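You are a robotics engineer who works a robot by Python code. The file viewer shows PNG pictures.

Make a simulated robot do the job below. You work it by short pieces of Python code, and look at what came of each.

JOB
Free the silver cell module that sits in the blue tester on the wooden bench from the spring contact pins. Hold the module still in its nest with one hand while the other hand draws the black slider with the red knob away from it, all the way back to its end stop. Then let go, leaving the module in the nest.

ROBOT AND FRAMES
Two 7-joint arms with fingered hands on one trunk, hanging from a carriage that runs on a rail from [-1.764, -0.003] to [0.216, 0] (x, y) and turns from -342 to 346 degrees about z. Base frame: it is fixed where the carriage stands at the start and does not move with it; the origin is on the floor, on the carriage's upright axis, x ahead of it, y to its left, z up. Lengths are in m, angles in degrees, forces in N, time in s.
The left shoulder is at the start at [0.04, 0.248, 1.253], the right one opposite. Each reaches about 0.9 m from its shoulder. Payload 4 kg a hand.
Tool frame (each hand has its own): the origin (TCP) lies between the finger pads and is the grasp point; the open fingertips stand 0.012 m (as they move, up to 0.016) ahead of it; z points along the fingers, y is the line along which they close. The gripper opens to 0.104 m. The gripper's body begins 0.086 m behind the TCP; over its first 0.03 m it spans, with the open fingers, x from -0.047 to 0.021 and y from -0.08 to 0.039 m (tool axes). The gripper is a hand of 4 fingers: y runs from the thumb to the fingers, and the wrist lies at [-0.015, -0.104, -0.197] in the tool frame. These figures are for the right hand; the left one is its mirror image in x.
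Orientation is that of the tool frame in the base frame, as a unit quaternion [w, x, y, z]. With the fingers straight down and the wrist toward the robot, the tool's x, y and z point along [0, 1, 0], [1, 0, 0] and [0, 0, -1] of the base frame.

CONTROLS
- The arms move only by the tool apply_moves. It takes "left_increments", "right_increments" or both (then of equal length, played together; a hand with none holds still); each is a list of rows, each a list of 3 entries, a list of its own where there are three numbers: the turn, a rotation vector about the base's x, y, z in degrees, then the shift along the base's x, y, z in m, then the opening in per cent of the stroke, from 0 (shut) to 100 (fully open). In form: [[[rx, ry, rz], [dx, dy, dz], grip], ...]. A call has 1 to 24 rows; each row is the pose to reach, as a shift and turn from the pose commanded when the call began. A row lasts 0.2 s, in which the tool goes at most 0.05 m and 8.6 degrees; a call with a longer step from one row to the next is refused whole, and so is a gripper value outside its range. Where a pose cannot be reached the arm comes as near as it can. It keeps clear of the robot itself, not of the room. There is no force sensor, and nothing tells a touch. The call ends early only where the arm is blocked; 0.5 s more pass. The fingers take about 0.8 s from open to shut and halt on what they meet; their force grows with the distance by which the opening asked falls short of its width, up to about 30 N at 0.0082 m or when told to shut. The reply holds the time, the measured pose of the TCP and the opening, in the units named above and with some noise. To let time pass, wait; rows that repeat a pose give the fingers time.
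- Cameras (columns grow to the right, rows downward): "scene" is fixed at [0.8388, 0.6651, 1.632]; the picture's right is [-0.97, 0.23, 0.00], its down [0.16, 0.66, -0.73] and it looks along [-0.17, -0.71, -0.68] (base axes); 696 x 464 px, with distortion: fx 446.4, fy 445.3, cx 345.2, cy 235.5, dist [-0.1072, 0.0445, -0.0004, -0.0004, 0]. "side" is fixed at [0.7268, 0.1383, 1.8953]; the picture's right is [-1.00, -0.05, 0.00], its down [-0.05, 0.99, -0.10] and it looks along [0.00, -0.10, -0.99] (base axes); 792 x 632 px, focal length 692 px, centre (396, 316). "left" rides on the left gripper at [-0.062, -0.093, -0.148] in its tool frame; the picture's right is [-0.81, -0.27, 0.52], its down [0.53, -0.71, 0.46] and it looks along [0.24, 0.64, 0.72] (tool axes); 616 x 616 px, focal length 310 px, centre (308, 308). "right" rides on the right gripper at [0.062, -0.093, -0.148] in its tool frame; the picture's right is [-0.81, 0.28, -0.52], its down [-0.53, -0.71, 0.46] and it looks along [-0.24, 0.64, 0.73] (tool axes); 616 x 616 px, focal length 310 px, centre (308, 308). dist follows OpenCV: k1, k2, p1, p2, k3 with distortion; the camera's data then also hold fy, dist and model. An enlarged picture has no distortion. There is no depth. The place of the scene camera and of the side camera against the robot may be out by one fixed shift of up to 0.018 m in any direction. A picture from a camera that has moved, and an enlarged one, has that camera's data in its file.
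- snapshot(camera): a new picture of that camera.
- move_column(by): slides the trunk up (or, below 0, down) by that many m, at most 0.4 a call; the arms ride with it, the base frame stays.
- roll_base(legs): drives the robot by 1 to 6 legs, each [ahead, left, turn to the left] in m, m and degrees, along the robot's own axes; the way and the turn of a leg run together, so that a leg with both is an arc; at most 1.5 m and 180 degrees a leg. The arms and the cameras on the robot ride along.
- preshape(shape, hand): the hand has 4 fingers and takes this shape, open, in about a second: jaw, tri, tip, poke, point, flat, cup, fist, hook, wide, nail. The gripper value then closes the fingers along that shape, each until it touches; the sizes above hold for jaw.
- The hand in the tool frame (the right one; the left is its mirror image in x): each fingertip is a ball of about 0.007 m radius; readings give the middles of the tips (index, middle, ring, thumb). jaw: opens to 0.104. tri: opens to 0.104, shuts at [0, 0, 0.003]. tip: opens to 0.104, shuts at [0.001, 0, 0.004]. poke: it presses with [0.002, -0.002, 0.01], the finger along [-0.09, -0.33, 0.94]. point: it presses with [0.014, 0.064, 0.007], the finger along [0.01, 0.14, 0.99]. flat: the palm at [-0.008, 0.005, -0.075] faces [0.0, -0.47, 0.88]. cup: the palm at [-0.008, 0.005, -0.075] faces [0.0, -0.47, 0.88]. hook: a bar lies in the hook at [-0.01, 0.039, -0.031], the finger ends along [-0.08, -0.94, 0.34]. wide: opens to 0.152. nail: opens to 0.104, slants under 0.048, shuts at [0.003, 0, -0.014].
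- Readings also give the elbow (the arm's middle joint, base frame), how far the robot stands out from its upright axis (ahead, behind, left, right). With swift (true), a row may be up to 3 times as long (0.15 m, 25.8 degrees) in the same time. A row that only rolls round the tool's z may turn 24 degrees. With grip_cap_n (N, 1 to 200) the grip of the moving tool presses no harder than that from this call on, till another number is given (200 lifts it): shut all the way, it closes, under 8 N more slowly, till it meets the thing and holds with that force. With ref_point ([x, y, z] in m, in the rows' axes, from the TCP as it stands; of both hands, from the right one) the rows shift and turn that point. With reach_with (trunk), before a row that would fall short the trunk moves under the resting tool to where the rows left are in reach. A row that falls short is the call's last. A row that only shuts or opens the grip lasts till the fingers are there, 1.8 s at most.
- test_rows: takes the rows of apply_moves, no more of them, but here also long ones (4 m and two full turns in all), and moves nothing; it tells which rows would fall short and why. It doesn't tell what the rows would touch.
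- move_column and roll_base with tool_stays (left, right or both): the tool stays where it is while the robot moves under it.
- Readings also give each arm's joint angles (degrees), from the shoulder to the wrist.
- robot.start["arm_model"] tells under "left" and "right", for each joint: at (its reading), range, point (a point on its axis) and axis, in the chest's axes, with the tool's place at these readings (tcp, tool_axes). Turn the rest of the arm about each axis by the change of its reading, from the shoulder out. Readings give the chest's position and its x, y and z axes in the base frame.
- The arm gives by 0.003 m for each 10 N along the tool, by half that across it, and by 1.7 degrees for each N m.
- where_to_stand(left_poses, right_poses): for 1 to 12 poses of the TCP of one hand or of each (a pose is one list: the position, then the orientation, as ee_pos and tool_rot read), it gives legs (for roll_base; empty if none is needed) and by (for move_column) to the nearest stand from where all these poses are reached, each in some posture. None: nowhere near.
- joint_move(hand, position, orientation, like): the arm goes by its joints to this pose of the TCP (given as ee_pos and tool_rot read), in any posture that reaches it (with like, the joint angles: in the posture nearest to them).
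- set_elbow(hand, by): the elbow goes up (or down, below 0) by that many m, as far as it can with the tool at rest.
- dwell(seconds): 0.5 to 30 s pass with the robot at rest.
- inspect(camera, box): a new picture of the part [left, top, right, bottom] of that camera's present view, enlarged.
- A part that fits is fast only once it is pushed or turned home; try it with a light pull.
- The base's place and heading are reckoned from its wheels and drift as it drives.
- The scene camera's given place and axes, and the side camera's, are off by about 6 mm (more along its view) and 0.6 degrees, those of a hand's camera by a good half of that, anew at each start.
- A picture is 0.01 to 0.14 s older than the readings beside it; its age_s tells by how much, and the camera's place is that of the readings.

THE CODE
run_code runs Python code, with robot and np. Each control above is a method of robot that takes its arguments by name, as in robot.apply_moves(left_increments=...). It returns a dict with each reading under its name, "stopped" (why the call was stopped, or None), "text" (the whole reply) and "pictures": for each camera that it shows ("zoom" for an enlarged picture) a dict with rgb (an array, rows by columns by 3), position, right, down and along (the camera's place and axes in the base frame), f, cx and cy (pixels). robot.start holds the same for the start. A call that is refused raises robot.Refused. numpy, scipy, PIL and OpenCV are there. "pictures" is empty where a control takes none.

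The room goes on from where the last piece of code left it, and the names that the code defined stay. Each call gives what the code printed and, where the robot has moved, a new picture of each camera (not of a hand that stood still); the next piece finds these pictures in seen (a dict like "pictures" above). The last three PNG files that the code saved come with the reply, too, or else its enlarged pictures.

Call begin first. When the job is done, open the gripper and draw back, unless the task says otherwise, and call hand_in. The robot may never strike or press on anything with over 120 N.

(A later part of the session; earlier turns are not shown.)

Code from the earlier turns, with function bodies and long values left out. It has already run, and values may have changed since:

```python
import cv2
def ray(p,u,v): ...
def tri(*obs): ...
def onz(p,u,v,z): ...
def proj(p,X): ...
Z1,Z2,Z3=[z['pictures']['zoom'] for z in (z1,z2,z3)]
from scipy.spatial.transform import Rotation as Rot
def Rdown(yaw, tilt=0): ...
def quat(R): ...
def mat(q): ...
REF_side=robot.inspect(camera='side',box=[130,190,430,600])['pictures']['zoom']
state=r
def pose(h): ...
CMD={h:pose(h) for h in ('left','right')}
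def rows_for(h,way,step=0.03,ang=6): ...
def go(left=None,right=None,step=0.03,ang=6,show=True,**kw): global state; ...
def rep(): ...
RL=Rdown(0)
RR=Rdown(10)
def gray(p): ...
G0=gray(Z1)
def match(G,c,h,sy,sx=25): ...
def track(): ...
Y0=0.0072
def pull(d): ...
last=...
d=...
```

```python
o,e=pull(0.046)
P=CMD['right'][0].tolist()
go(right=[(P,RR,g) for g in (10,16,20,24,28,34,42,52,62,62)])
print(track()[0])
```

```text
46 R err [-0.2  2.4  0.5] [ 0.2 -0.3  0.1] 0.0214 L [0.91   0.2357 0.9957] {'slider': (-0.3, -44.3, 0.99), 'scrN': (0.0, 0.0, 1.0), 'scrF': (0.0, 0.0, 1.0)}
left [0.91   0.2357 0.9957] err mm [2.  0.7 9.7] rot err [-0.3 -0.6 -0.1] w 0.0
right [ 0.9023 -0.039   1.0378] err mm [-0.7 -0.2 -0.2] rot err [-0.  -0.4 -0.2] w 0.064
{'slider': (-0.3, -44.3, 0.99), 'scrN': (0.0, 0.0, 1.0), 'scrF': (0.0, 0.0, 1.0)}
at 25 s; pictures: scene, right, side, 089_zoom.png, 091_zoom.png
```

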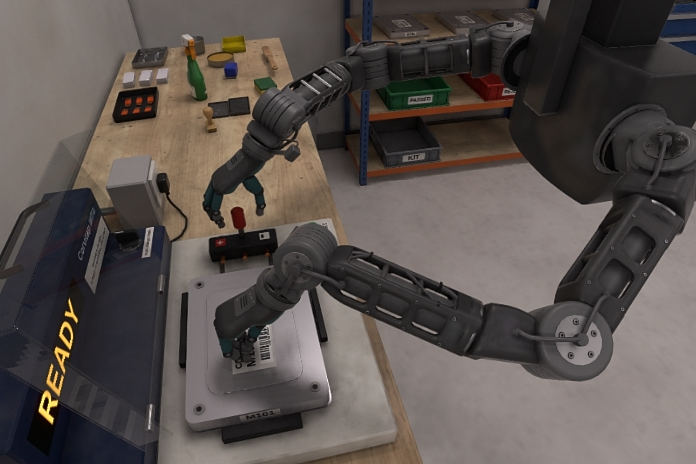

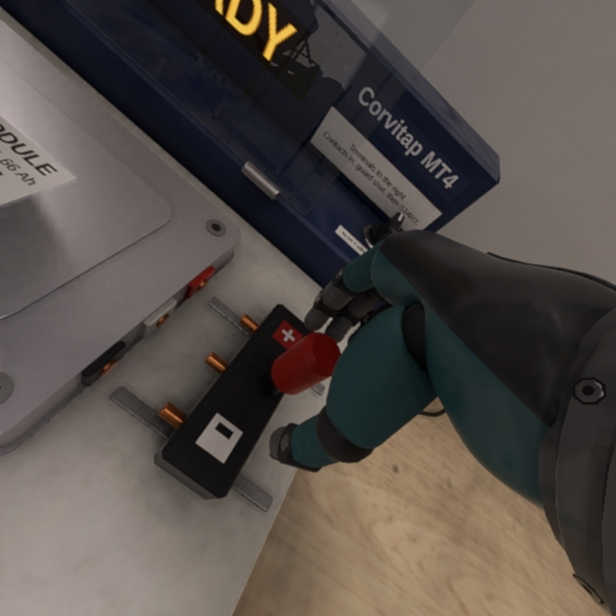

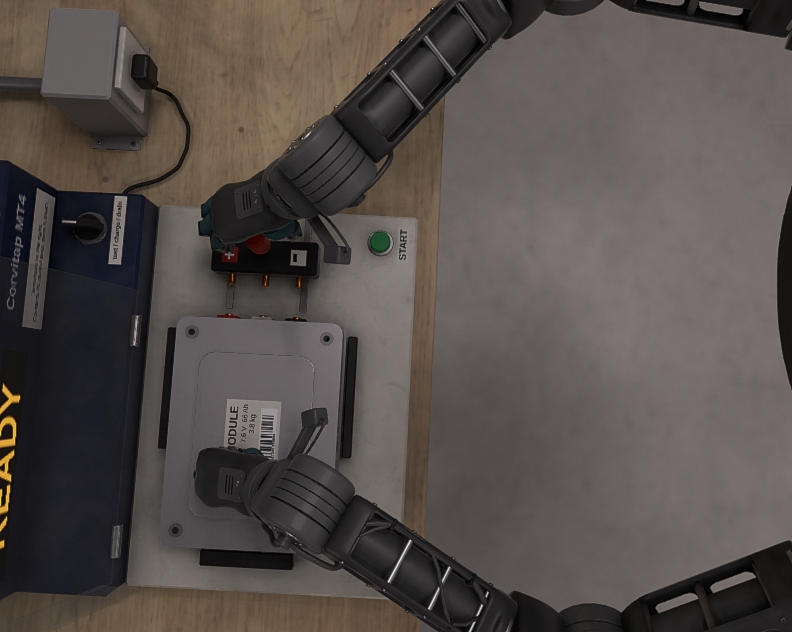

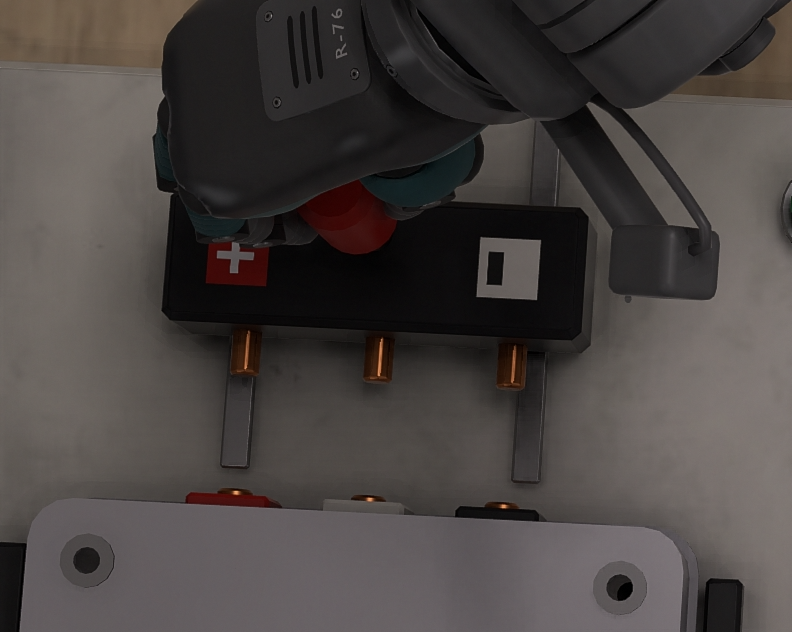

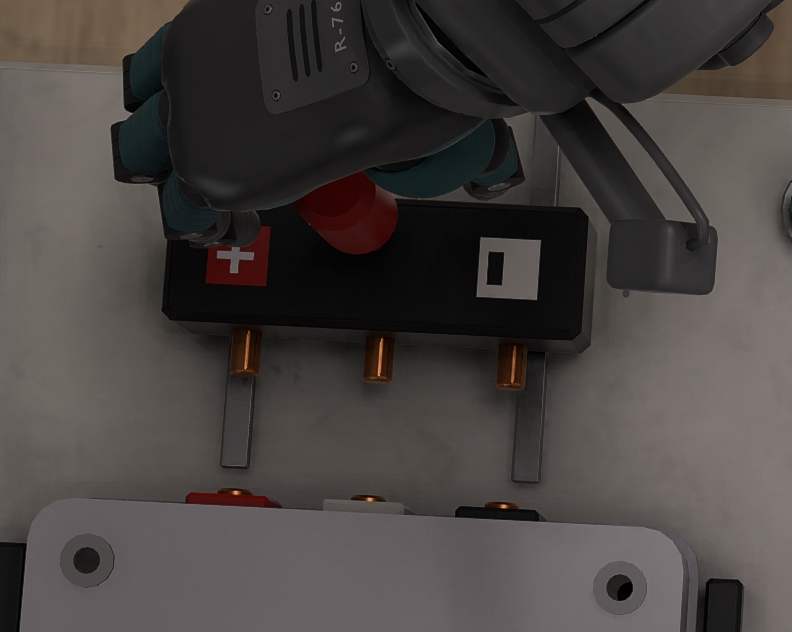

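```python
go(right=[([P[0],P[1],1.13],RR,62)],step=0.02)
go(left=[([0.908,0.235,1.005],RL,0),([0.908,0.235,1.02],RL,0),([0.908,0.235,1.10],RL,0)],step=0.015)
go(left=[([0.73,0.265,1.22],RL,100)],right=[([0.80,-0.18,1.25],Rdown(0),100)])
robot.dwell(seconds=2)
o,Z=track();print(o)
E=robot.inspect(camera='side',box=[130,190,430,600])['pictures']['zoom']
E2=robot.inspect(camera='scene',box=[160,200,400,464])['pictures']['zoom']
A,B=gray(REF_side),gray(E)
for n,(u,v) in dict(s1=(260,218),s2=(468,229),s3=(234,524),label=(350,360),selector=(100,58),start=(550,80)).items():
    m=cv2.matchTemplate(B[v-30:v+31,u-30:u+31],A[v-20:v+21,u-20:u+21],cv2.TM_CCOEFF_NORMED);_,s,_,l=cv2.minMaxLoc(m);print(n,l[0]-10,l[1]-10,round(s,2))
```

```text
left [0.9101 0.2357 0.9957] err mm [2.1 0.7 9.7] rot err [-0.2 -0.6 -0.1] w 0.0
right [ 0.9024 -0.0391  1.1294] err mm [-0.6 -0.3 -0.6] rot err [-0.  -0.4 -0.2] w 0.064
left [0.9092 0.2365 1.1008] err mm [1.2 1.5 0.8] rot err [0. 0. 0.] w 0.0
right [ 0.9018 -0.0384  1.1289] err mm [-1.2  0.4 -1.1] rot err [-0.  -0.4 -0.2] w 0.064
left [0.7304 0.2664 1.2194] err mm [ 0.4  1.4 -0.6] rot err [0. 0. 0.] w 0.0966
right [ 0.7991 -0.1792  1.2496] err mm [-0.9  0.8 -0.4] rot err [ 0.2 -0.2  0. ] w 0.1026
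{'slider': (-0.3, -44.3, 0.98), 'scrN': (0.0, 0.0, 1.0), 'scrF': (0.0, 0.0, 1.0)}
s1 0 0 1.0
s2 0 0 1.0
s3 0 0 1.0
label 0 0 1.0
selector 0 0 1.0
start 0 0 0.95
at 35 s; pictures: scene, right, left, side, 097_zoom.png, 098_zoom.png, 099_zoom.png
```

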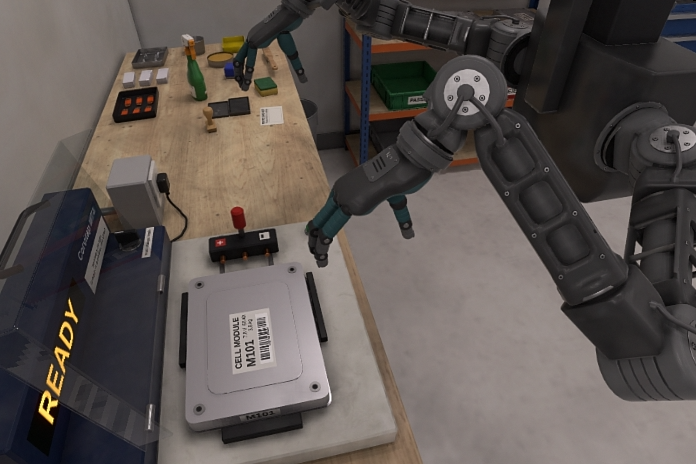

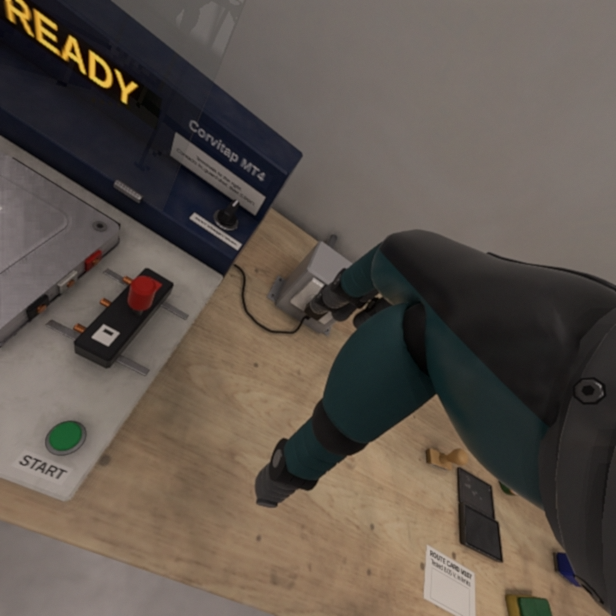

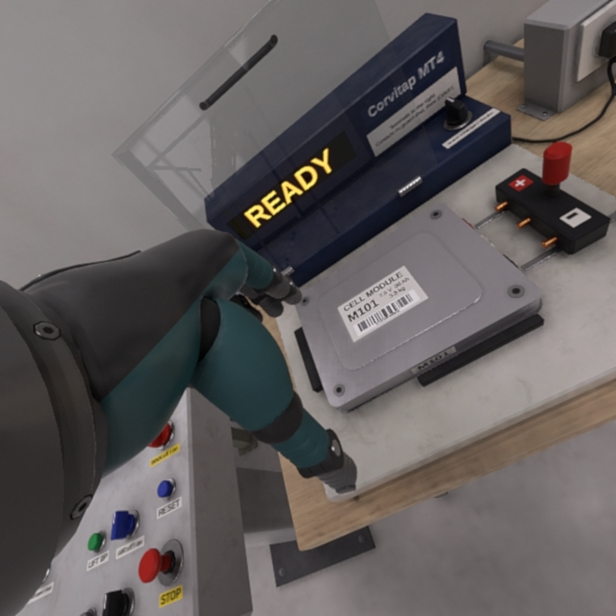

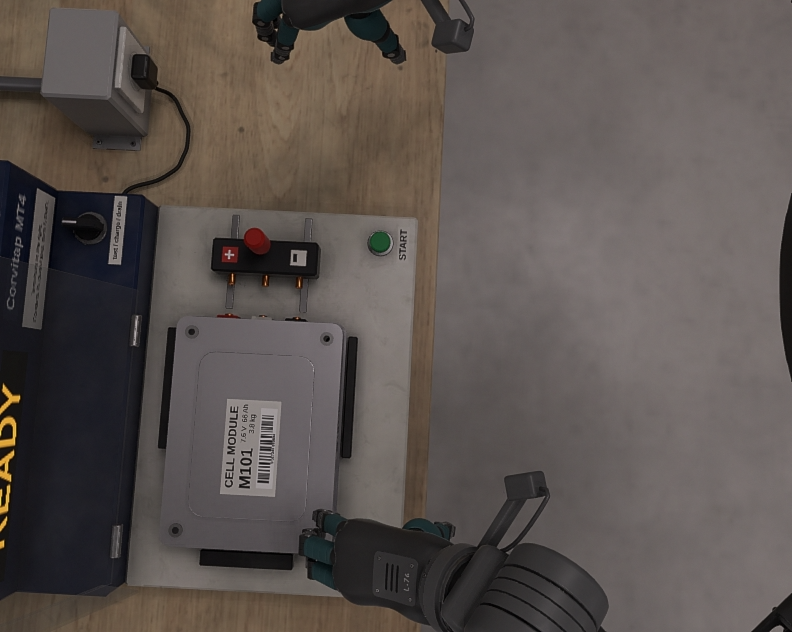

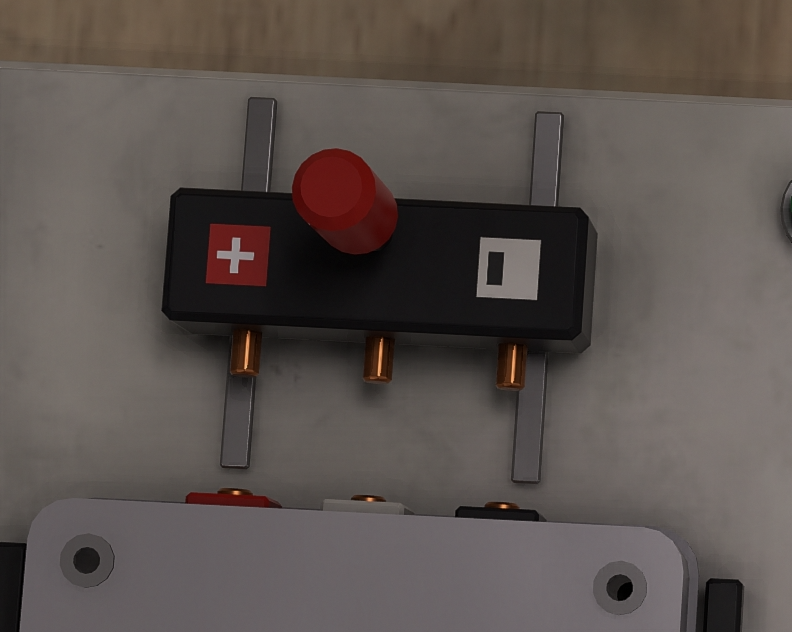

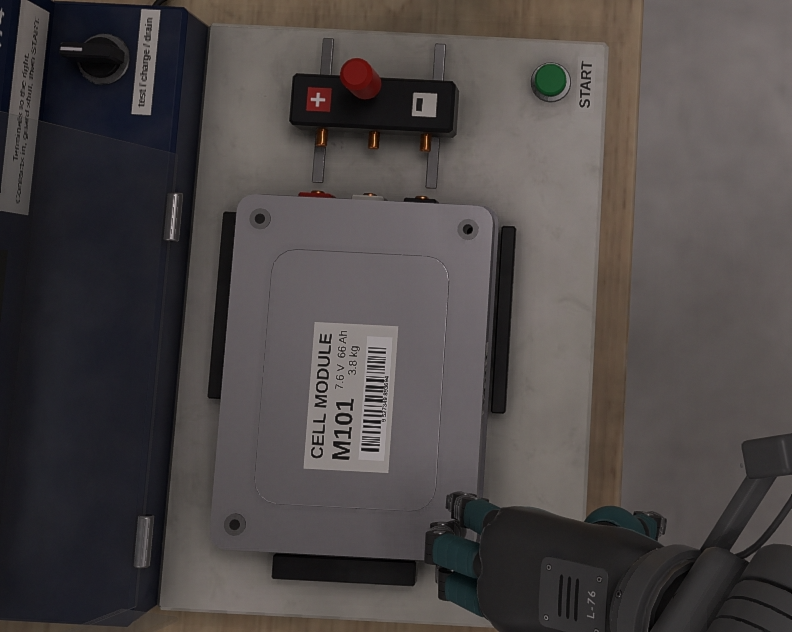

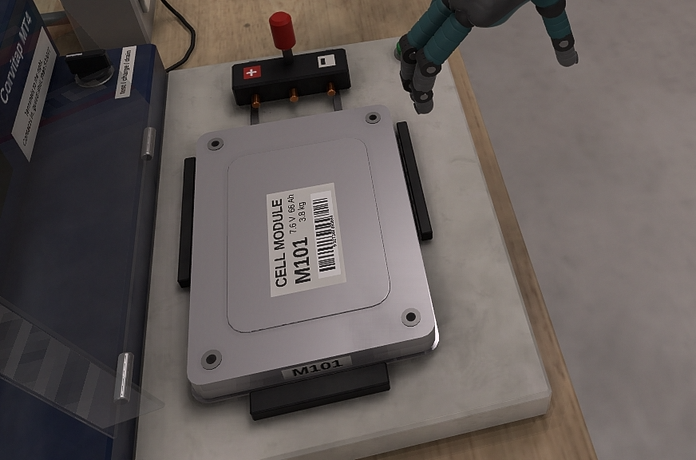

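Request:
hand_in()

```text
Handed in.
```

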